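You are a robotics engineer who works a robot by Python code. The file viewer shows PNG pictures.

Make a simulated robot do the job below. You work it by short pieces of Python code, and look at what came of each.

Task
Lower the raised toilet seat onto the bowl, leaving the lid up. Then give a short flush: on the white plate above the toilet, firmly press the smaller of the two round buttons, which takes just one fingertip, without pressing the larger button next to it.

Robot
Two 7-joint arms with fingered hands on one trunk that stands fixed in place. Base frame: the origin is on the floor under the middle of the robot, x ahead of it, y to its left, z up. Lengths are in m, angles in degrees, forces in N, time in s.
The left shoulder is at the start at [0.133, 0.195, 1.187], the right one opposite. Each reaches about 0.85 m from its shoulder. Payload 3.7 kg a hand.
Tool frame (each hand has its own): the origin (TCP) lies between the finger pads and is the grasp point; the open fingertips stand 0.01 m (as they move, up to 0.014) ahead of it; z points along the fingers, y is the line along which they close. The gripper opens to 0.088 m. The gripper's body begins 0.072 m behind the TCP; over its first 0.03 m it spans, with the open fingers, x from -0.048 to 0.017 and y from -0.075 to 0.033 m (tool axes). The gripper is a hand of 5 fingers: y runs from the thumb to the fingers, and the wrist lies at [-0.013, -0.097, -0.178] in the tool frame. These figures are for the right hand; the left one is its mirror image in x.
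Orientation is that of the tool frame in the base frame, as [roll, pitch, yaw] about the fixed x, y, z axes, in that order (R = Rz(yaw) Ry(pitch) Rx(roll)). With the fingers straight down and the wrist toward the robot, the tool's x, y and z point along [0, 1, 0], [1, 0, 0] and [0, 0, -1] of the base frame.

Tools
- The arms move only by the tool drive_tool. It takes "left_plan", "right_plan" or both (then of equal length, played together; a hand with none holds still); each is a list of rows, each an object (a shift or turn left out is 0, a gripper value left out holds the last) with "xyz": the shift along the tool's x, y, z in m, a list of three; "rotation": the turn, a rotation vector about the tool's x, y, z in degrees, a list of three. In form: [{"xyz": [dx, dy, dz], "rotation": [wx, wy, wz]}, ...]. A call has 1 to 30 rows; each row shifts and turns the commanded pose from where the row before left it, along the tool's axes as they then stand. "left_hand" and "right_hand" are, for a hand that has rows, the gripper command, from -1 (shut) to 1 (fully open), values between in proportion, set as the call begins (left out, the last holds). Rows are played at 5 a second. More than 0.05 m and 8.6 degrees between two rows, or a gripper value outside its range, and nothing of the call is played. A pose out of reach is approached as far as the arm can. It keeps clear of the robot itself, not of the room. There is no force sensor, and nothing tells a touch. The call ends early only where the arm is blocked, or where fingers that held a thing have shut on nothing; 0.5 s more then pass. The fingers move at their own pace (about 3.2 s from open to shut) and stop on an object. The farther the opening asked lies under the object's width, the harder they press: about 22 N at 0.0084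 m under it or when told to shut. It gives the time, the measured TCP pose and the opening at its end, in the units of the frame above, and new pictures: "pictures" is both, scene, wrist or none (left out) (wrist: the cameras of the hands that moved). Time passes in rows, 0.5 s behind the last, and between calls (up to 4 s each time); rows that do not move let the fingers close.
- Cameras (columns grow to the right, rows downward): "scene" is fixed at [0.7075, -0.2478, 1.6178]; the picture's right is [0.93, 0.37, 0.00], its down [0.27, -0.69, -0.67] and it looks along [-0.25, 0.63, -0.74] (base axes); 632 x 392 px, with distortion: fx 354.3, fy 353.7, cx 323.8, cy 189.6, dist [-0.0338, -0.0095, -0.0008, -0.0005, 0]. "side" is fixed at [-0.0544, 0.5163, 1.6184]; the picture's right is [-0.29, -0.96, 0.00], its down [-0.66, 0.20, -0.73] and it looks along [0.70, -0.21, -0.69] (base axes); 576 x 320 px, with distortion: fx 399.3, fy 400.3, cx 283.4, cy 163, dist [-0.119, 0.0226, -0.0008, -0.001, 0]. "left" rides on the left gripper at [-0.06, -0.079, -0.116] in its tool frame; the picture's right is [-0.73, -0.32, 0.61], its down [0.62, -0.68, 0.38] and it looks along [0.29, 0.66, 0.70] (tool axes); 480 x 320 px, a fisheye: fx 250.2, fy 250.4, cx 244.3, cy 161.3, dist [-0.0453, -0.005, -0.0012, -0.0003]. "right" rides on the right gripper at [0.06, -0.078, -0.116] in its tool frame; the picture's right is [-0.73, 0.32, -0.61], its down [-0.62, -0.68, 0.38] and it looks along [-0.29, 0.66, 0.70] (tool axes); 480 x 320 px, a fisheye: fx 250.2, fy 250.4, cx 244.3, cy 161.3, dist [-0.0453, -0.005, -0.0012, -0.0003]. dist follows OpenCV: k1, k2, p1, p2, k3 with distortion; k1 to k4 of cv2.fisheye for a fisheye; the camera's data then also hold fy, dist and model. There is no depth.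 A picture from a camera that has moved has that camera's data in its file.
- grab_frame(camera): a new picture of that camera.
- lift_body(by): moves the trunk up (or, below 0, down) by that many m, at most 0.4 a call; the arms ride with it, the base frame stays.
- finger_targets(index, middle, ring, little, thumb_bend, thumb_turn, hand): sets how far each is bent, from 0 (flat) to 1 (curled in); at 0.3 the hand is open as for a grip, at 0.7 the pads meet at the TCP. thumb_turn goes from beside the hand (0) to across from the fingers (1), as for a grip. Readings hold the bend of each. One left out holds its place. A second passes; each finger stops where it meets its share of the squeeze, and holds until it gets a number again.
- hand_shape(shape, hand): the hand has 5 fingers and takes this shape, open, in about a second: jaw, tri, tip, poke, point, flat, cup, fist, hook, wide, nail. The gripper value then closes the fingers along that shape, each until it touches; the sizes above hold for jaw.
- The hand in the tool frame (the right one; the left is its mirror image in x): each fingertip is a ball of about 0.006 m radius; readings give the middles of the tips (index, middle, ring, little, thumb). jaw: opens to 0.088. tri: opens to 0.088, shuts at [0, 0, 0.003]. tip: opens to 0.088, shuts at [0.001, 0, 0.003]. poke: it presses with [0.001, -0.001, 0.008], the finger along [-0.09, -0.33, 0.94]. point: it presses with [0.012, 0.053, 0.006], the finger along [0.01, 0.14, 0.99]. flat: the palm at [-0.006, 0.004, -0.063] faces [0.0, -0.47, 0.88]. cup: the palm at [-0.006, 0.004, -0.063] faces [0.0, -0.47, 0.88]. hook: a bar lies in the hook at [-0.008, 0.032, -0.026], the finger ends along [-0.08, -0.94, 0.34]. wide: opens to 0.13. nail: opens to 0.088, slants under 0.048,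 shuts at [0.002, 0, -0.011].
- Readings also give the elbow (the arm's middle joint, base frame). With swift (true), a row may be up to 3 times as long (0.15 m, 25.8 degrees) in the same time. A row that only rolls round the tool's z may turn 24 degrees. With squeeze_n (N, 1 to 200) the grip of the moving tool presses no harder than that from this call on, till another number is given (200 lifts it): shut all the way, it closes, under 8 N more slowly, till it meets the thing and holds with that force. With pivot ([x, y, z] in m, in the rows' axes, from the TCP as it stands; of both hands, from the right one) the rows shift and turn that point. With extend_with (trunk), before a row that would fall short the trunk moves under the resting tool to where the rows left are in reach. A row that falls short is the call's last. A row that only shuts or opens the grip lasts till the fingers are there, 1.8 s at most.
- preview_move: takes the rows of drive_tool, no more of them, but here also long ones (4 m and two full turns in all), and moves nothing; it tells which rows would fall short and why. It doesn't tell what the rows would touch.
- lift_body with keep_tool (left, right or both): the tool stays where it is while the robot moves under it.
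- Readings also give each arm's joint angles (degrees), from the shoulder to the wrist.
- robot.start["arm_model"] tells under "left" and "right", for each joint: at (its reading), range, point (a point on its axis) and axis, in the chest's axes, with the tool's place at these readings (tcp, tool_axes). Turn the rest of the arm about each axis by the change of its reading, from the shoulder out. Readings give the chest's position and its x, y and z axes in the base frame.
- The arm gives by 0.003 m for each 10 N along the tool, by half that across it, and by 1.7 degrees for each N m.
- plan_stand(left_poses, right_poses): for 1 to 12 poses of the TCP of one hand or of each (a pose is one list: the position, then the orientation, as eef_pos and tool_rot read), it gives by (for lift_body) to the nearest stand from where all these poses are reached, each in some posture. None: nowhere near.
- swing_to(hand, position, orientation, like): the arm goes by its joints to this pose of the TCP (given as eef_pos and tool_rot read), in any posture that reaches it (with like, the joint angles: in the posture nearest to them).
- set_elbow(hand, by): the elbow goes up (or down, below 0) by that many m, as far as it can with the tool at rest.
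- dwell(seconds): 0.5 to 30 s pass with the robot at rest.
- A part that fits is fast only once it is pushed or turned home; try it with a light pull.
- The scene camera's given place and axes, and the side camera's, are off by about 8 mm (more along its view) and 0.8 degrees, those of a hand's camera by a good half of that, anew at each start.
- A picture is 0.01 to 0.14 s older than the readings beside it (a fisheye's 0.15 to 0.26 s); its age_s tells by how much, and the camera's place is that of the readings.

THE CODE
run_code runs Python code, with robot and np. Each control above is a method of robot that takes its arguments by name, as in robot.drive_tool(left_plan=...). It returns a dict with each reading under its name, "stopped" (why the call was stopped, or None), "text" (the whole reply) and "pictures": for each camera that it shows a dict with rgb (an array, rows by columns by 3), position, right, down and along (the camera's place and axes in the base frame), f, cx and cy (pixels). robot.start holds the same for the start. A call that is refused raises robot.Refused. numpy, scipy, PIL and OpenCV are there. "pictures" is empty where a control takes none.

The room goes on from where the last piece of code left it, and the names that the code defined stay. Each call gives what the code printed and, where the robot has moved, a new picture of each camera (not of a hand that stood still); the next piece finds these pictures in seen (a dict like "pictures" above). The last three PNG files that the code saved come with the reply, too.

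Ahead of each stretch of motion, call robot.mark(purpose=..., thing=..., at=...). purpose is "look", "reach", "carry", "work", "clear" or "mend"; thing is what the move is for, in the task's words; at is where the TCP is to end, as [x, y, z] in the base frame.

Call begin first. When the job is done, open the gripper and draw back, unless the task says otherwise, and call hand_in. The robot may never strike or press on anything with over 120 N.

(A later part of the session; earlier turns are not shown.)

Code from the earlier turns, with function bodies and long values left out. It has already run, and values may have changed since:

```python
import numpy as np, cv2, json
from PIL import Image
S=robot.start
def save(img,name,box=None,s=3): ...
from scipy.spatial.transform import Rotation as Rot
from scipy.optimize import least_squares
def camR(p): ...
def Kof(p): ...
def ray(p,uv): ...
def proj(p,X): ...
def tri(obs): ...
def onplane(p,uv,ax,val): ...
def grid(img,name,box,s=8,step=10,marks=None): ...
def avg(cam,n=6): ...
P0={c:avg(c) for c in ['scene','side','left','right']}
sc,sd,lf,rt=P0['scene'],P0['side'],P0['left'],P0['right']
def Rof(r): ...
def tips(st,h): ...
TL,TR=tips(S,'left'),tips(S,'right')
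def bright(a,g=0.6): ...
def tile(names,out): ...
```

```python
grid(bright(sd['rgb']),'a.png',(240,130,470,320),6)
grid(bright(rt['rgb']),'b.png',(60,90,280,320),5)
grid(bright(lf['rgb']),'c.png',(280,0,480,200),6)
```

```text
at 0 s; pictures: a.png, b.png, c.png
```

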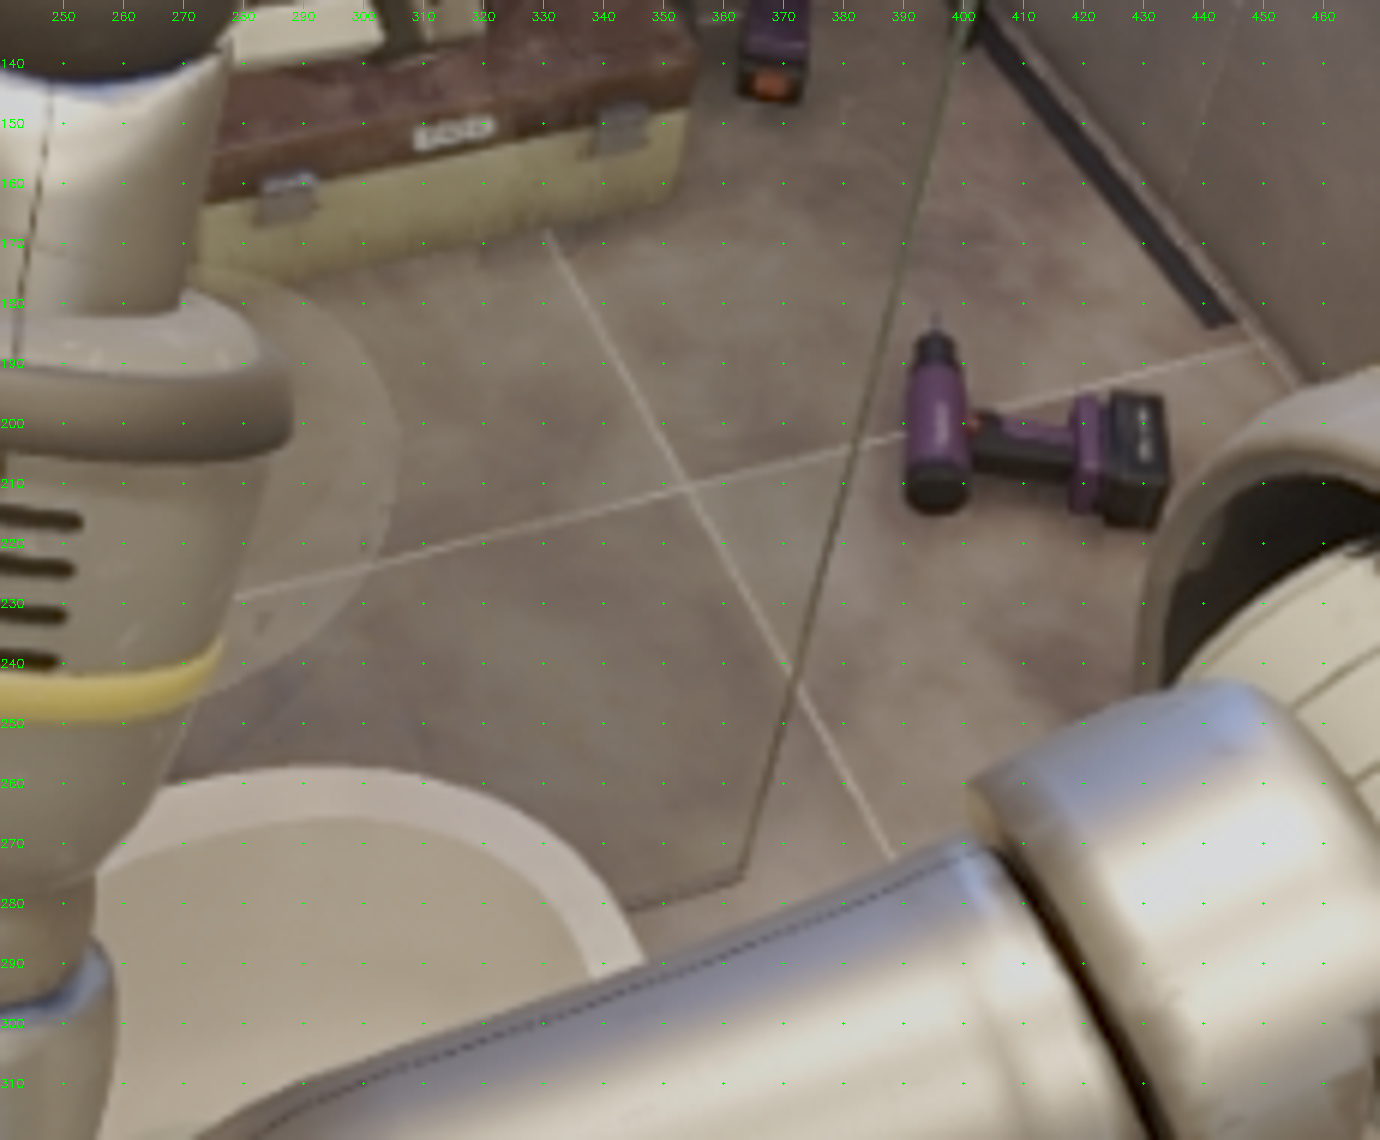

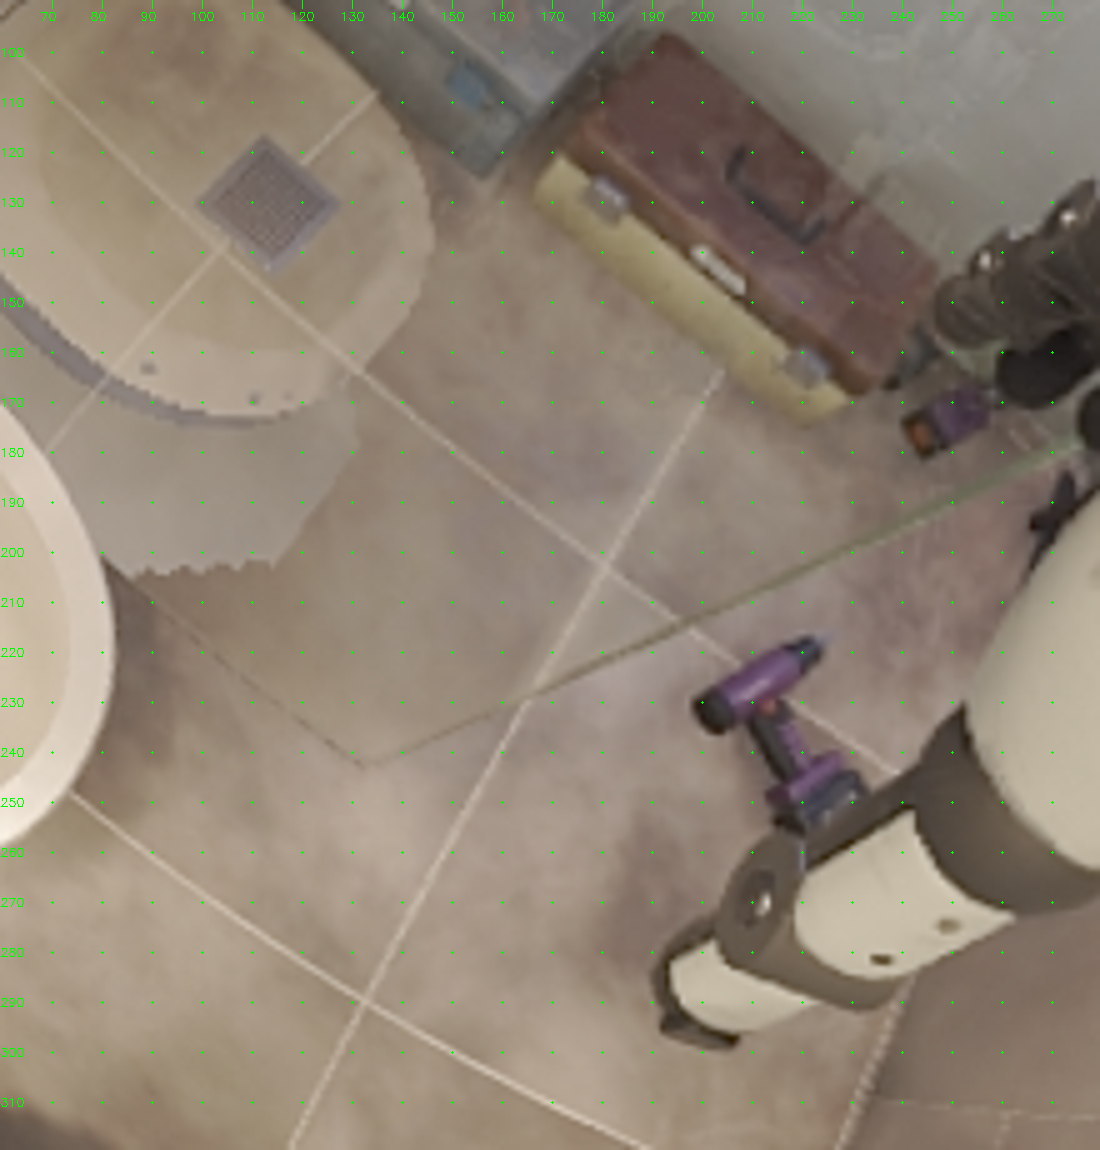

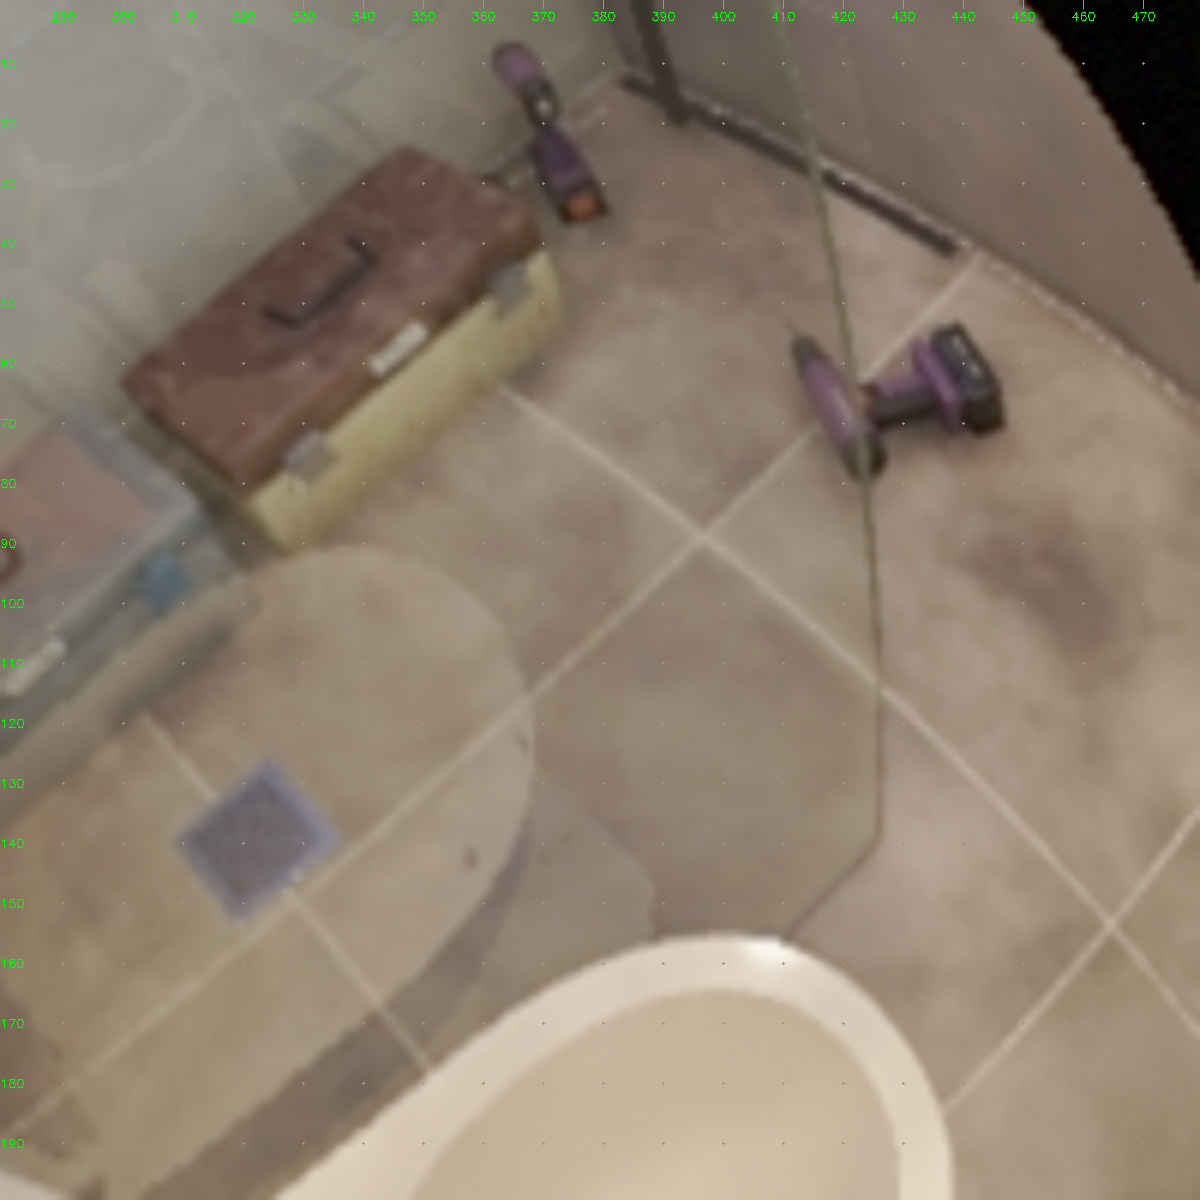

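```python
grid(bright(sc['rgb']),'a.png',(380,230,632,392),6)
grid(bright(sc['rgb']),'b.png',(180,200,400,392),6)
grid(bright(sd['rgb'],.8),'c.png',(145,195,225,320),11,step=5)
```

```text
at 0 s; pictures: a.png, b.png, c.png
```

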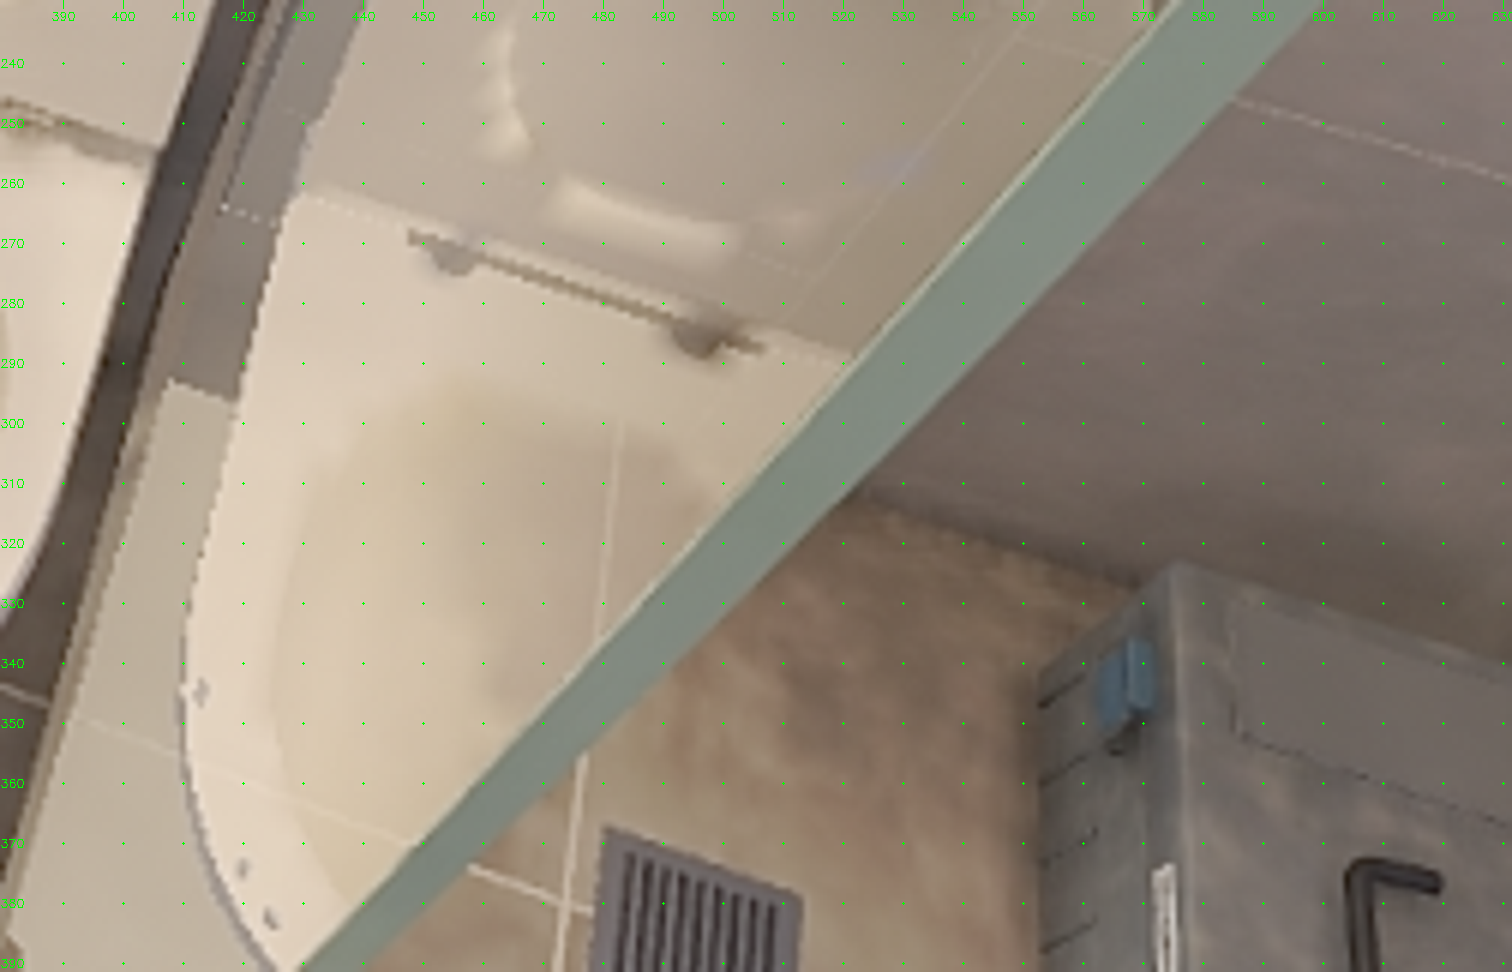

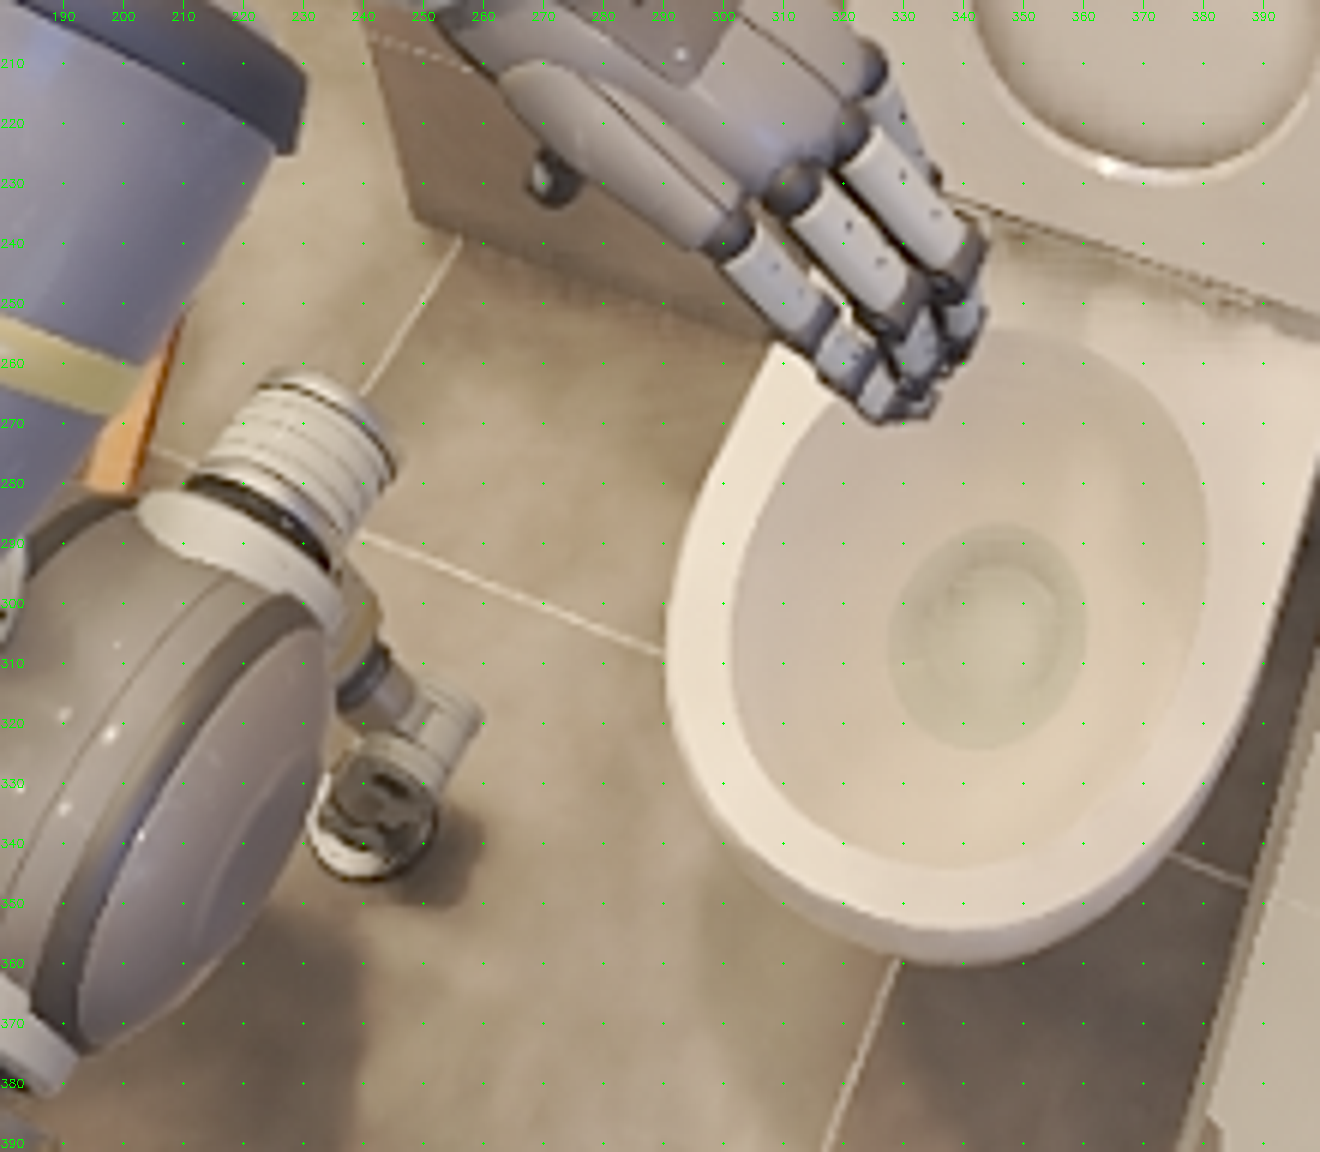

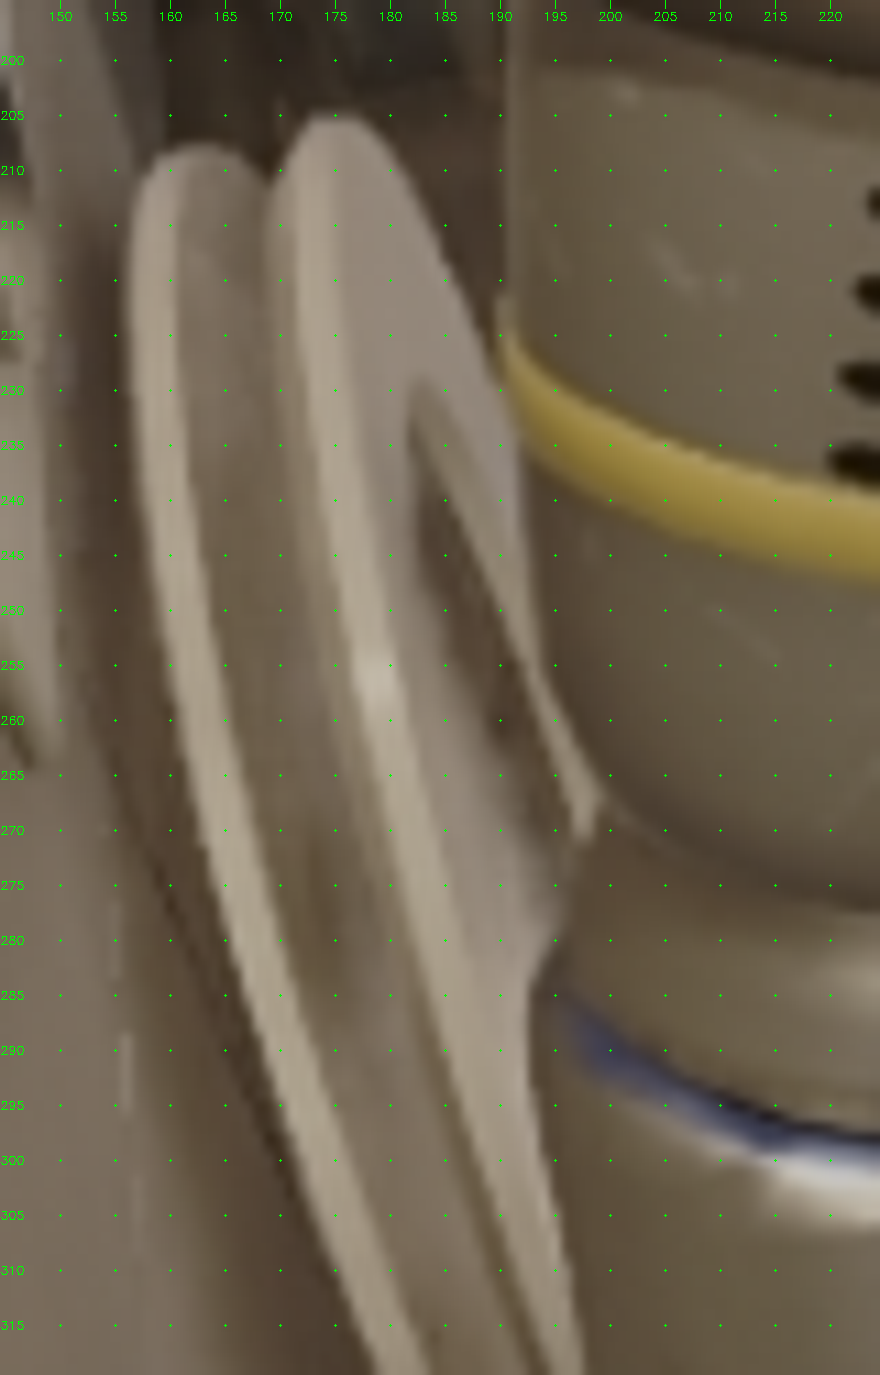

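```python
cams=['scene','side','left','right']
def adj(p,d):
    q=dict(p); R=camR(p); q['position']=p['position']+R@d[:3]; R2=R@Rot.from_rotvec(d[3:]).as_matrix()
    q['right'],q['down'],q['along']=R2.T; return q
feat={
'TL':{'scene':(352.3,77.8),'side':(130.3,217.2),'left':(156.5,294.3)},
'BL':{'scene':(349.5,118.2),'side':(150,263.5),'left':(226.7,296.5)},
'TR':{'scene':(431.2,94),'side':(128.7,136)},
'small':{'scene':(405.8,113),'side':(141.5,177.5)},
'big':{'scene':(375,106),'side':(143,210)},
'water':{'scene':(344,305.5),'left':(379.3,226.7),'right':(31.8,206.8)},
'seatc':{'scene':(406.7,254),'left':(307,206),'right':(24.5,124.5)},
'f1':{'side':(354,210.7),'left':(396.7,89.5),'right':(180.6,203)},
'f2':{'left':(464.7,153.5),'right':(132.8,290)},
'f3':{'scene':(473.7,380.2),'left':(327.6,148.5),'right':(104.3,139.5)},
'fd1':{'scene':(480.3,367),'left':(308.2,139.8),'right':(98.3,130)},
'fd2':{'scene':(513.3,378.8),'left':(324,125.5),'right':(112.2,116.3)},
'glass':{'side':(363,276),'left':(426,140.5),'right':(132.3,242.6)},
'label':{'side':(315,151.5),'left':(345.8,57.5),'right':(203.3,143.4)},
'org':{'side':(367.8,143.3),'left':(376.5,33.6),'right':(243.5,176.4)},
}
known=[('scene',TL[0],(335.7,96.0)),('scene',TL[4],(297.2,86.0)),('scene',TR[3],(326.2,266.3)),('scene',TR[2],(331.5,265.5)),('scene',TR[4],(272,230)),
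('side',TR[4],(443,77.5)),('side',TR[2],(425.2,52.8)),('side',TR[0],(415,55)),('side',TR[3],(433,45.7)),
('left',TL[0],(228.7,154.8)),('left',TL[1],(216,166.7)),('left',TL[2],(200.5,175)),
('right',TR[0],(253.5,151.8)),('right',TR[1],(266,163.8)),('right',TR[2],(282.5,172.7))]
names=list(feat)
X0=np.array([tri([(P0[c],uv) for c,uv in feat[n].items()])[0] for n in names])
sig={'scene':(.005,.005,.008,.008,.008,.008),'side':(.005,.005,.008,.008,.008,.008),'left':(.003,.003,.005,.005,.005,.005),'right':(.003,.003,.005,.005,.005,.005)}
def res(x):
    C={c:adj(P0[c],x[6*i:6*i+6]) for i,c in enumerate(cams)}; X=dict(zip(names,x[24:].reshape(-1,3)))
    r=[x[6*i:6*i+6]/np.array(sig[c]) for i,c in enumerate(cams)]
    for n in names:
        for c,uv in feat[n].items(): r.append((proj(C[c],X[n])-uv)/.5)
        if n[0]=='f': r.append([X[n][2]/.002])
    for c,Xk,uv in known: r.append((proj(C[c],Xk)-uv)/(.7 if c in('scene','side') else 1.2))
    r.append([(X['TL'][2]-X['TR'][2])/.001,(X['TL'][0]-X['BL'][0])/.001,(X['TL'][1]-X['BL'][1])/.001])
    return np.concatenate(r)
sol=least_squares(res,np.r_[np.zeros(24),X0.ravel()],loss='soft_l1',x_scale=.01)
print(sol.cost,len(sol.fun),np.abs(sol.fun).max())
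D={c:sol.x[6*i:6*i+6] for i,c in enumerate(cams)}
np.set_printoptions(precision=4,suppress=True,linewidth=150)
for c in cams: print(c,D[c][:3],np.degrees(D[c][3:]))
cov=np.linalg.inv(sol.jac.T@sol.jac); sdv=np.sqrt(np.diag(cov))[24:].reshape(-1,3)
XF=dict(zip(names,sol.x[24:].reshape(-1,3)))
for n,s in zip(names,sdv): print(n,XF[n],s)
C={c:adj(P0[c],D[c]) for c in cams}
```

```text
115.49867582012644 144 31.890456967646514
scene [-0.0043 -0.0029 -0.0046] [ 0.233   0.0827 -0.3279]
side [ 0.0008 -0.0041  0.0019] [ 0.2045 -0.0296 -0.0335]
left [ 0.0006 -0.0016 -0.0016] [-0.3739  0.6654  0.0438]
right [0.0034 0.     0.001 ] [-0.031   0.2183 -0.0692]
TL [0.4364 0.6432 1.0911] [0.0015 0.0028 0.0018]
BL [0.436  0.6433 0.9472] [0.0016 0.0028 0.0028]
TR [0.6645 0.6428 1.0916] [0.002  0.0029 0.0019]
small [0.608  0.6346 1.0197] [0.0019 0.0029 0.0024]
big [0.5147 0.6356 1.0186] [0.0018 0.0028 0.0024]
water [0.5488 0.3833 0.194 ] [0.0036 0.0036 0.0075]
seatc [0.7309 0.5585 0.4475] [0.0034 0.0036 0.0055]
f1 [ 1.1469 -0.2369 -0.0003] [0.0054 0.0048 0.002 ]
f2 [ 0.5483 -0.2423  0.0001] [0.0044 0.0044 0.002 ]
f3 [ 1.1517  0.3577 -0.0002] [0.0052 0.0044 0.002 ]
fd1 [1.1732 0.423  0.0003] [0.0055 0.0048 0.002 ]
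fd2 [1.3098 0.4213 0.0005] [0.0058 0.005  0.0021]
glass [ 0.7756 -0.1187 -0.0076] [0.0062 0.0051 0.013 ]
label [ 1.4958 -0.1343  0.1473] [0.0179 0.0073 0.0182]
org [ 1.6088 -0.5339  0.0201] [0.0284 0.0178 0.0293]
at 0 s; pictures: none, as the robot has not moved
```

```python
for n in names:
    print(n,{c:np.round(proj(C[c],XF[n])-uv,1) for c,uv in feat[n].items()})
for c,Xk,uv in known: print(c,np.round(proj(C[c],Xk)-uv,1))
```

```text
TL {'scene': array([ 0. , -0.3]), 'side': array([ 0.1, -0.2]), 'left': array([0. , 0.2])}
BL {'scene': array([-0.1,  0.1]), 'side': array([-0.,  0.]), 'left': array([-0.1, -0.3])}
TR {'scene': array([0.1, 0.2]), 'side': array([-0. ,  0.2])}
small {'scene': array([ 0., -0.]), 'side': array([0., 0.])}
big {'scene': array([-0.,  0.]), 'side': array([-0., -0.])}
water {'scene': array([-0.,  0.]), 'left': array([-0.1, -0.1]), 'right': array([-0.1,  0.1])}
seatc {'scene': array([-0.1,  0.1]), 'left': array([-0.4, -0.1]), 'right': array([-0. ,  0.3])}
f1 {'side': array([ 0.1, -0. ]), 'left': array([ 0.1, -0.5]), 'right': array([-0.5, -0.1])}
f2 {'left': array([-0. ,  0.1]), 'right': array([ 0.1, -0. ])}
f3 {'scene': array([ 0.1, -0.1]), 'left': array([ 1.2, -0.2]), 'right': array([-0.2, -0.2])}
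fd1 {'scene': array([ 0.4, -0.2]), 'left': array([10.6, 13. ]), 'right': array([ 0.5, -0. ])}
fd2 {'scene': array([-0.2,  0.3]), 'left': array([-15.9,  12.9]), 'right': array([0.7, 0.1])}
glass {'side': array([-0.2,  0.2]), 'left': array([ 0. , -0.5]), 'right': array([-0.1,  0.1])}
label {'side': array([-0.,  0.]), 'left': array([ 0.1, -0. ]), 'right': array([ 0. , -0.1])}
org {'side': array([-0. , -0.2]), 'left': array([0.1, 0.2]), 'right': array([0., 0.])}
scene [-0.7  0. ]
scene [ 0.2 -0.3]
scene [0.1 0.2]
scene [-0.6 -0.2]
scene [0.5 0. ]
side [-0.6 -0.5]
side [0.6 0.1]
side [0.1 0.1]
side [-0.1  0. ]
left [ 0.5 -0.2]
left [-0.  -0.5]
left [-0.3  0.3]
right [ 0.3 -0.5]
right [ 1.  -0.3]
right [-1.2  0.6]
at 0 s; pictures: none, as the robot has not moved
```

```python
feat['fd1']['left']=(319.5,153.3);feat['fd2']['left']=(308.2,139.8)
sol=least_squares(res,sol.x,loss='soft_l1',x_scale=.01)
print(sol.cost,np.abs(sol.fun).max())
D={c:sol.x[6*i:6*i+6] for i,c in enumerate(cams)}
XF=dict(zip(names,sol.x[24:].reshape(-1,3)))
for n in names[:7]+['glass']: print(n,XF[n])
C={c:adj(P0[c],D[c]) for c in cams}
from scipy.interpolate import CubicSpline
def cdist(curve,pts):
    a=curve[:-1];d=curve[1:]-a;out=[]
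    for p in np.array(pts,float):
        t=np.clip(((p-a)*d).sum(1)/((d*d).sum(1)+1e-12),0,1);e=p-(a+t[:,None]*d);n=np.hypot(*e.T);i=n.argmin()
        out.append(n[i]*np.sign(d[i,0]*e[i,1]-d[i,1]*e[i,0]))
    return np.array(out)
rim={'scene':[(349,254.3),(360,256.5),(370,263),(378,275),(381,291),(350,342.3),(338,344.2),(325,342),(312,334),(304,322),(301.3,305),(304,290),(310,277)],
'left':[(400,164.3),(410,166),(420,173),(427,185),(429.5,198),(427,213),(420,227),(410,237),(400,244.5),(385,251.5),(372,253.5),(340.5,225),(342,211),(348,196),(358,183),(370,173.5),(385,166.5)],
'right':[(25,161),(40,164.5),(55,177),(65,191),(72,208),(73.5,222),(70,238),(60,248),(48,251),(35,248),(20,238),(10,226),(10,164)],
'side':[(270,269.3),(280,266.8),(295,265.3),(310,267),(320,271),(330,279),(337,290)]}
th=np.linspace(0,2*np.pi,200)
def rimc(x): return np.c_[x[0]+x[3]*np.cos(th)*(1+x[5]*np.sin(th)),x[1]+x[4]*np.sin(th),x[2]+0*th]
s=least_squares(lambda x:np.concatenate([cdist(proj(C[c],rimc(x)),v) for c,v in rim.items()]),[.55,.32,.42,.14,.17,0],x_scale=.01);print('rim',s.x,np.std(s.fun));RIM=s.x
# seat underside outline / hole
out={'scene':[(321.3,195),(322.5,180),(326,168.5),(331,160),(340,152.8),(350,149),(360,148),(370,148.8),(380,151),(390,155),(400,161),(410,170.5),(417,181),(421,193),(420.5,213),(414,233),(407,253)],
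'left':[(307,206),(290,199.7),(270,190.3),(257,187.3),(247,189.3),(239.3,203),(240,215),(243,229),(248,241),(254,252),(290,294),(300,299.3),(315,302.5),(330,300.7),(345,295.3)],
'side':[(175,218),(176,230),(177.6,240),(179.5,250),(181.8,260),(184,270),(186.6,280),(180,209),(183,214.5),(186,221),(189,227)],
'right':[(24.5,124.5),(20.3,105),(16.8,87),(13,71),(7,60.5)]}
hole={'scene':[(365,163),(350,167),(343,175),(380,165.3),(390,171),(398,181),(401.3,195),(375,230.3),(360,227.5),(390,225.5),(397,217),(348,218.5)],
'left':[(258,220),(260,232),(266,247),(272,255.5),(290,272),(300,276.5),(312,278.3),(321,275.5),(270,206.3),(280,208),(295,215),(305,222.3),(315,233),(324,246),(328.7,262)],
'side':[(181.5,235),(182.7,245)]}
lid={'scene':[(340,148.5),(350,143.6),(360,141.9),(370,141.9),(380,143.3),(390,146.6),(400,151.8),(410,160),(418,171)],
'left':[(228,220),(229.5,228),(230,207),(270,294.5),(280,301),(290,305),(305,307.3)],
'side':[(160.3,220),(160.8,230),(162,240),(163.8,250),(166,260),(168.3,270),(171,280),(173.8,290),(176.7,300),(180,310)]}
def shape(w,L,b,n):
    t=np.linspace(0,np.pi,90); u=w*np.sign(np.cos(t))*np.abs(np.cos(t))**(2/n); v=L-b+b*np.abs(np.sin(t))**(2/n)
    k=np.linspace(0,L-b,12)[:-1]
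    return np.r_[np.full(11,w),u,np.full(11,-w)],np.r_[k,v,k[::-1]]
def place(u,v,xc,y0,z0,al,yaw=0): return np.c_[xc+u,y0+v*np.sin(al)+yaw*u,z0+v*np.cos(al)]
def mods(x):
    xc,y0,al,w,L,b,n,ha,hb,hc,he,yl,all_,Ll,yaw=x; z0=XF['seatc'][2]
    return place(*shape(w,L,b,n),xc,y0,z0,al,yaw),place(ha*np.cos(th)*(1+he*np.sin(th)),hc+hb*np.sin(th),xc,y0,z0,al,yaw),place(*shape(w,Ll,b,n),xc,yl,z0,all_,yaw)
def r2(x):
    m=mods(x);r=[]
    for cv,ob in zip(m,(out,hole,lid)):
        r+=[cdist(proj(C[c],cv),v) for c,v in ob.items()]
    r.append([(x[1]+x[3]*x[14]-XF['seatc'][1])/.003,x[14]/.02])
    return np.concatenate(r)
s=least_squares(r2,[.55,.558,.05,.18,.43,.2,2,.11,.14,.23,0,.58,.1,.43,0],x_scale=[.01,.01,.02,.01,.01,.01,.2,.01,.01,.01,.1,.01,.02,.01,.02],loss='soft_l1')
print(dict(zip('xc,y0,al,w,L,b,n,ha,hb,hc,he,yl,all_,Ll,yaw'.split(','),np.round(s.x,4))),np.std(s.fun));SE=s.x
m=mods(SE)
for cv in m: print(cv[cv[:,2].argmax()])
mk=lambda c:[(proj(C[c],m[0]),(255,0,0)),(proj(C[c],m[1]),(0,0,255)),(proj(C[c],m[2]),(0,255,255))]
grid(sc['rgb'],'a.png',(310,130,440,270),7,marks=mk('scene'))
grid(sd['rgb'],'b.png',(145,195,225,320),8,marks=mk('side'))
grid(lf['rgb'],'c.png',(210,170,370,320),6,marks=mk('left'))
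```

```text
13.071009543206001 2.6666994627377107
TL [0.4363 0.6428 1.0919]
BL [0.436  0.6429 0.9484]
TR [0.6643 0.6422 1.0924]
small [0.6078 0.6341 1.0206]
big [0.5146 0.6352 1.0195]
water [0.5488 0.3829 0.1988]
seatc [0.7301 0.5568 0.4521]
glass [ 0.7749 -0.1172 -0.0026]
rim [ 0.5505  0.3279  0.4016  0.1428  0.1846 -0.0238] 0.6488789316759983
code9:35: RuntimeWarning: divide by zero encountered in power
  t=np.linspace(0,np.pi,90); u=w*np.sign(np.cos(t))*np.abs(np.cos(t))**(2/n); v=L-b+b*np.abs(np.sin(t))**(2/n)
code2:16: RuntimeWarning: invalid value encountered in matmul
  X=np.array(X,float).reshape(-1,3); c=(X-p['position'])@camR(p)
code2:20: RuntimeWarning: invalid value encountered in divide
  uv=np.c_[p['f']*td*c[:,0]/r+p['cx'],p['fy']*td*c[:,1]/r+p['cy']]
{'xc': np.float64(0.5486), 'y0': np.float64(0.5577), 'al': np.float64(0.0721), 'w': np.float64(0.1819), 'L': np.float64(0.444), 'b': np.float64(0.2188), 'n': np.float64(2.1259), 'ha': np.float64(0.1148), 'hb': np.float64(0.1661), 'hc': np.float64(0.226), 'he': np.float64(0.0419), 'yl': np.float64(0.5773), 'all_': np.float64(0.0998), 'Ll': np.float64(0.4475), 'yaw': np.float64(-0.0052)} 0.6094322594935492
[0.5527 0.5896 0.8949]
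[0.5476 0.5859 0.8431]
[0.5527 0.6219 0.8973]
at 0 s; pictures: a.png, b.png, c.png
```

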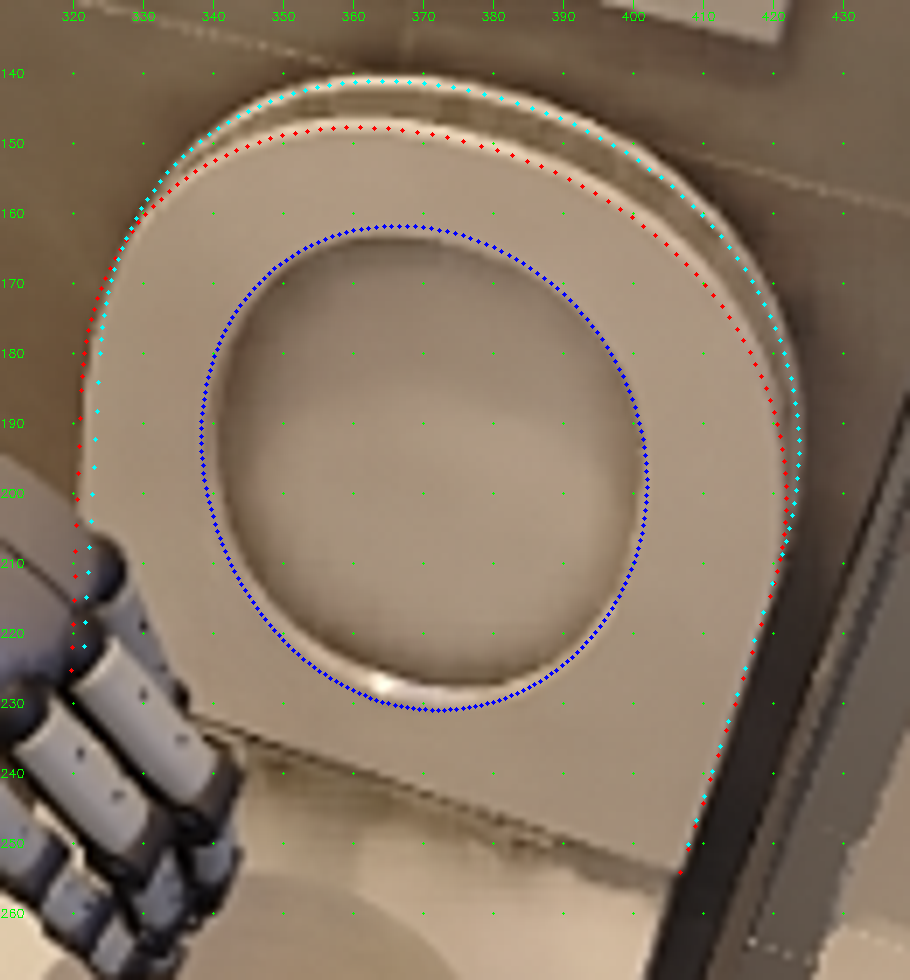

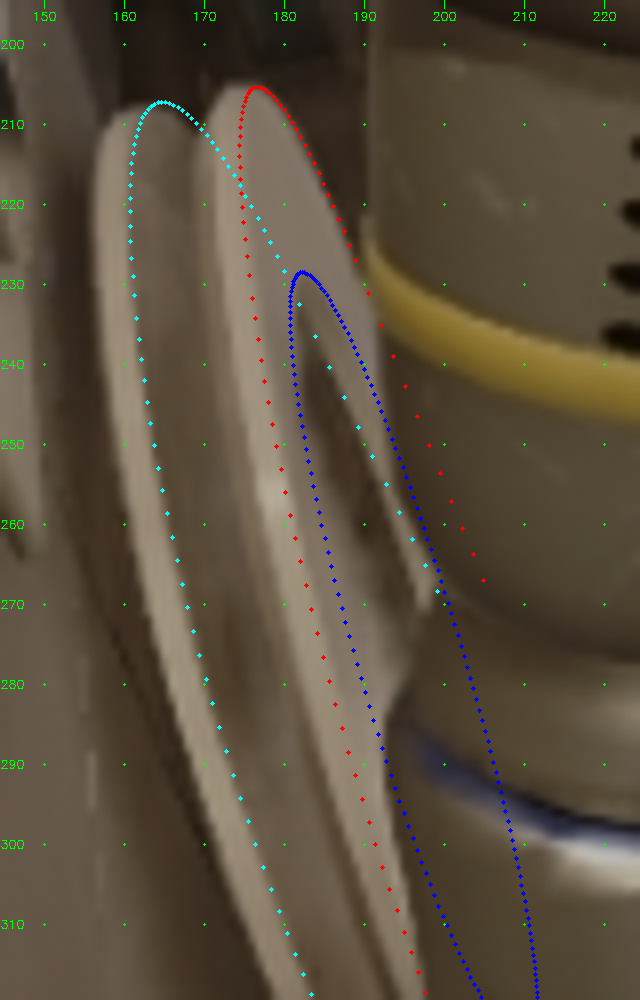

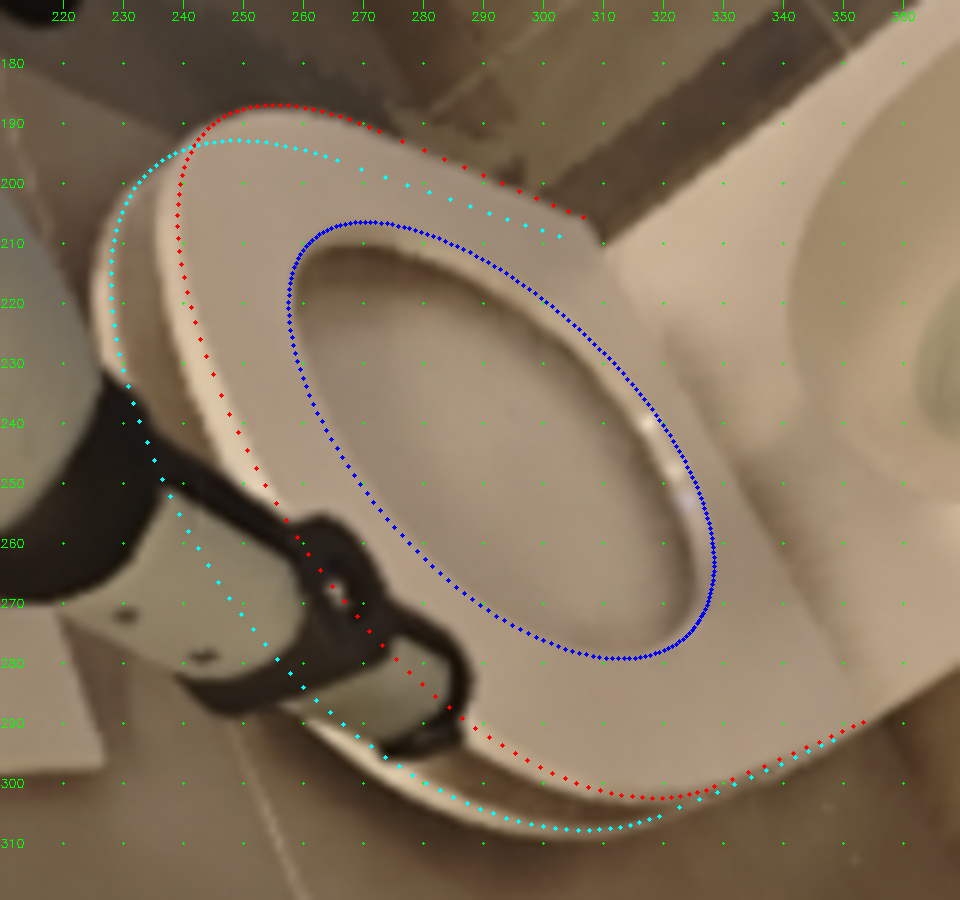

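```python
sc,sd,lf,rt=[C[c] for c in cams]
RL=Rof(S['left_tool_rot']);pL=np.array(S['left_eef_pos'])
for n,a,b in [('idx MCP',(324.7,66.5),(163,128)),('idx PIP',(331,83.5),(203,146)),('idx DIP',(334.5,92),(221,151)),('th MCP',(302,72.5),(218,252)),('th IP',(298.8,81),(259,275))]:
    X,e=tri([(sc,a),(lf,b)]);print(n,(X-pL)@RL,e)
print('wheel',tri([(sc,(242,337)),(lf,(453,268))]))
print('housing',tri([(sc,(228,272)),(lf,(470,270))]))
for y in(-.15,-.1,-.05): print('knee',onplane(sc,(213,337),1,y),onplane(sc,(236,320),1,y))
# bowl outer edge
for z in (.40,.41,.42):
    print(z,[onplane(sc,uv,2,z) for uv in[(335,354),(291,305),(305,342.5)]],[onplane(lf,uv,2,z) for uv in[(428,173),(438,200),(432,223),(403,256)]])
# seat thickness from side cam: rays to z of top
for uv in [(174.6,250),(179.4,250),(163.6,250),(158.8,250),(173,250)]: print(uv,onplane(sd,uv,2,.894))
for uv in [(192.5,316),(180.5,316),(178,316)]: print(uv,onplane(sd,uv,2,.835))
print('wall top',tri([(sc,(377,62)),(sd,(117,169))]))
HY,HZ=.568,.435
def seatframe(t):
    t=np.radians(t);return np.array([1.,0,0]),np.array([0,-np.cos(t),np.sin(t)]),np.array([0,np.sin(t),np.cos(t)])
def handR(t,g,b):
    eu,ev,en=seatframe(t);g,b=np.radians([g,b]);z0=-(np.cos(g)*ev-np.sin(g)*eu)
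    z=np.cos(b)*z0+np.sin(b)*en;y=np.cos(b)*en-np.sin(b)*z0;return np.c_[np.cross(y,z),y,z]
def eul(R): return Rot.from_matrix(R).as_euler('xyz',degrees=True)
for u,v,g in[(-.05,.44,20),(-.09,.415,40),(-.12,.385,55),(-.15,.33,70)]:
    poses=[]
    for t,b in[(94,8),(70,0),(45,-12),(20,-25),(2,-32)]:
        eu,ev,en=seatframe(t);p=np.array([.549,HY,HZ])+u*eu+v*ev
        poses.append([float(a) for a in np.r_[p,eul(handR(t,g,b))]])
    print(u,g,robot.plan_stand(left_poses=poses)['text'])
```

```text
idx MCP [-0.0099  0.0233 -0.0676] [array([-0.2,  0.7]), array([-3. , -0.3])]
idx PIP [-0.0062  0.0381 -0.0288] [array([ 0., -0.]), array([0.1, 0. ])]
idx DIP [-0.0057  0.0468 -0.0081] [array([-0.1,  0.1]), array([-0.4, -0.1])]
th MCP [-0.0022 -0.035  -0.0392] [array([ 0.2, -0.2]), array([1.5, 0.2])]
th IP [-0.0016 -0.045  -0.0142] [array([ 0., -0.]), array([0.2, 0. ])]
wheel (array([ 0.1354,  0.1689, -0.049 ]), [array([0.4, 0. ]), array([0.2, 0.1])])
housing (array([0.1672, 0.2072, 0.5126]), [array([1.1, 0.1]), array([0.8, 0.4])])
knee [ 0.5138 -0.15    1.1649] [ 0.5701 -0.15    1.2716]
knee [ 0.419 -0.1    0.937] [ 0.5034 -0.1     1.097 ]
knee [ 0.3242 -0.05    0.7092] [ 0.4366 -0.05    0.9224]
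0.4 [array([0.6002, 0.1229, 0.4   ]), array([0.3921, 0.2232, 0.4   ]), array([0.4931, 0.1201, 0.4   ])] [array([0.5394, 0.119 , 0.4   ]), array([0.4381, 0.1521, 0.4   ]), array([0.3908, 0.2184, 0.4   ]), array([0.3673, 0.365 , 0.4   ])]
0.41 [array([0.601 , 0.1198, 0.41  ]), array([0.3946, 0.2194, 0.41  ]), array([0.4948, 0.1171, 0.41  ])] [array([0.5371, 0.1218, 0.41  ]), array([0.437 , 0.1545, 0.41  ]), array([0.3902, 0.2201, 0.41  ]), array([0.367 , 0.3651, 0.41  ])]
0.42 [array([0.6019, 0.1168, 0.42  ]), array([0.3972, 0.2155, 0.42  ]), array([0.4965, 0.1141, 0.42  ])] [array([0.5348, 0.1246, 0.42  ]), array([0.4358, 0.1569, 0.42  ]), array([0.3896, 0.2218, 0.42  ]), array([0.3666, 0.3651, 0.42  ])]
(174.6, 250) [0.4961 0.5982 0.894 ]
(179.4, 250) [0.4932 0.588  0.894 ]
(163.6, 250) [0.5027 0.6217 0.894 ]
(158.8, 250) [0.5056 0.632  0.894 ]
(173, 250) [0.497  0.6016 0.894 ]
(192.5, 316) [0.3636 0.5871 0.835 ]
(180.5, 316) [0.3703 0.6114 0.835 ]
(178, 316) [0.3717 0.6164 0.835 ]
wall top (array([0.5012, 0.65  , 1.1489]), [array([-0.1,  0.1]), array([-0.2, -0.2])])
-0.05 20 by: None
-0.09 40 by: None
-0.12 55 by: None
-0.15 70 by: None
at 0 s; pictures: scene, side
```

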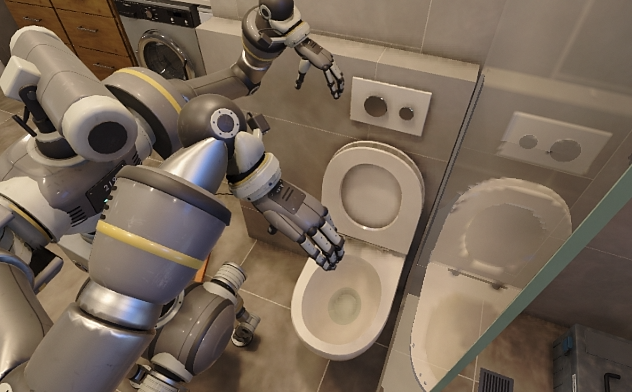

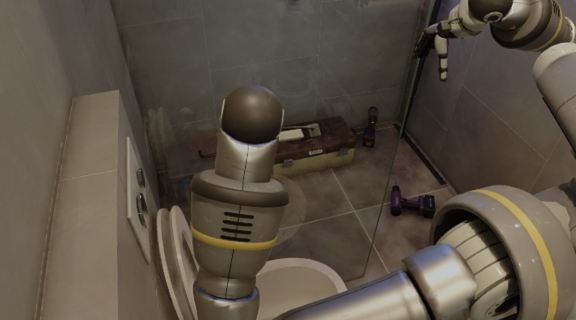

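```python
import time
def ps(poses,h='left'):
    r=robot.plan_stand(**{h+'_poses':[[float(a) for a in np.r_[p,eul(R)]] for p,R in poses]}); return r.get('by')
def sp(t,u,v,n=0):
    eu,ev,en=seatframe(t);return np.array([.549,HY,HZ])+u*eu+v*ev+n*en
t0=time.time()
for u,v,g in[(-.05,.44,20),(-.12,.385,55),(-.15,.33,70)]:
    print(u,g,[ps([(sp(t,u,v),handR(t,g,b))]) for t,b in[(94,8),(70,0),(45,-12),(20,-25),(2,-32)]],time.time()-t0)
for b in(-30,-45,-60,-80):
    print(b,[ps([(sp(2,-.12,.385),handR(2,g,b))]) for g in (0,30,60,90,120)],time.time()-t0)
```

```text
-0.05 20 [0.0, 0.0, 0.0, -0.2, None] 0.3448524475097656
-0.12 55 [0.0, 0.0, 0.0, None, None] 0.6560001373291016
-0.15 70 [0.0, 0.0, -0.1, None, None] 0.9775571823120117
-30 [None, None, None, None, None] 1.3070321083068848
-45 [None, None, None, None, None] 1.603511095046997
-60 [-0.1, None, None, None, None] 1.9256947040557861
-80 [-0.1, -0.1, -0.1, None, -0.1] 2.225233316421509
at 0 s; pictures: scene, side
```

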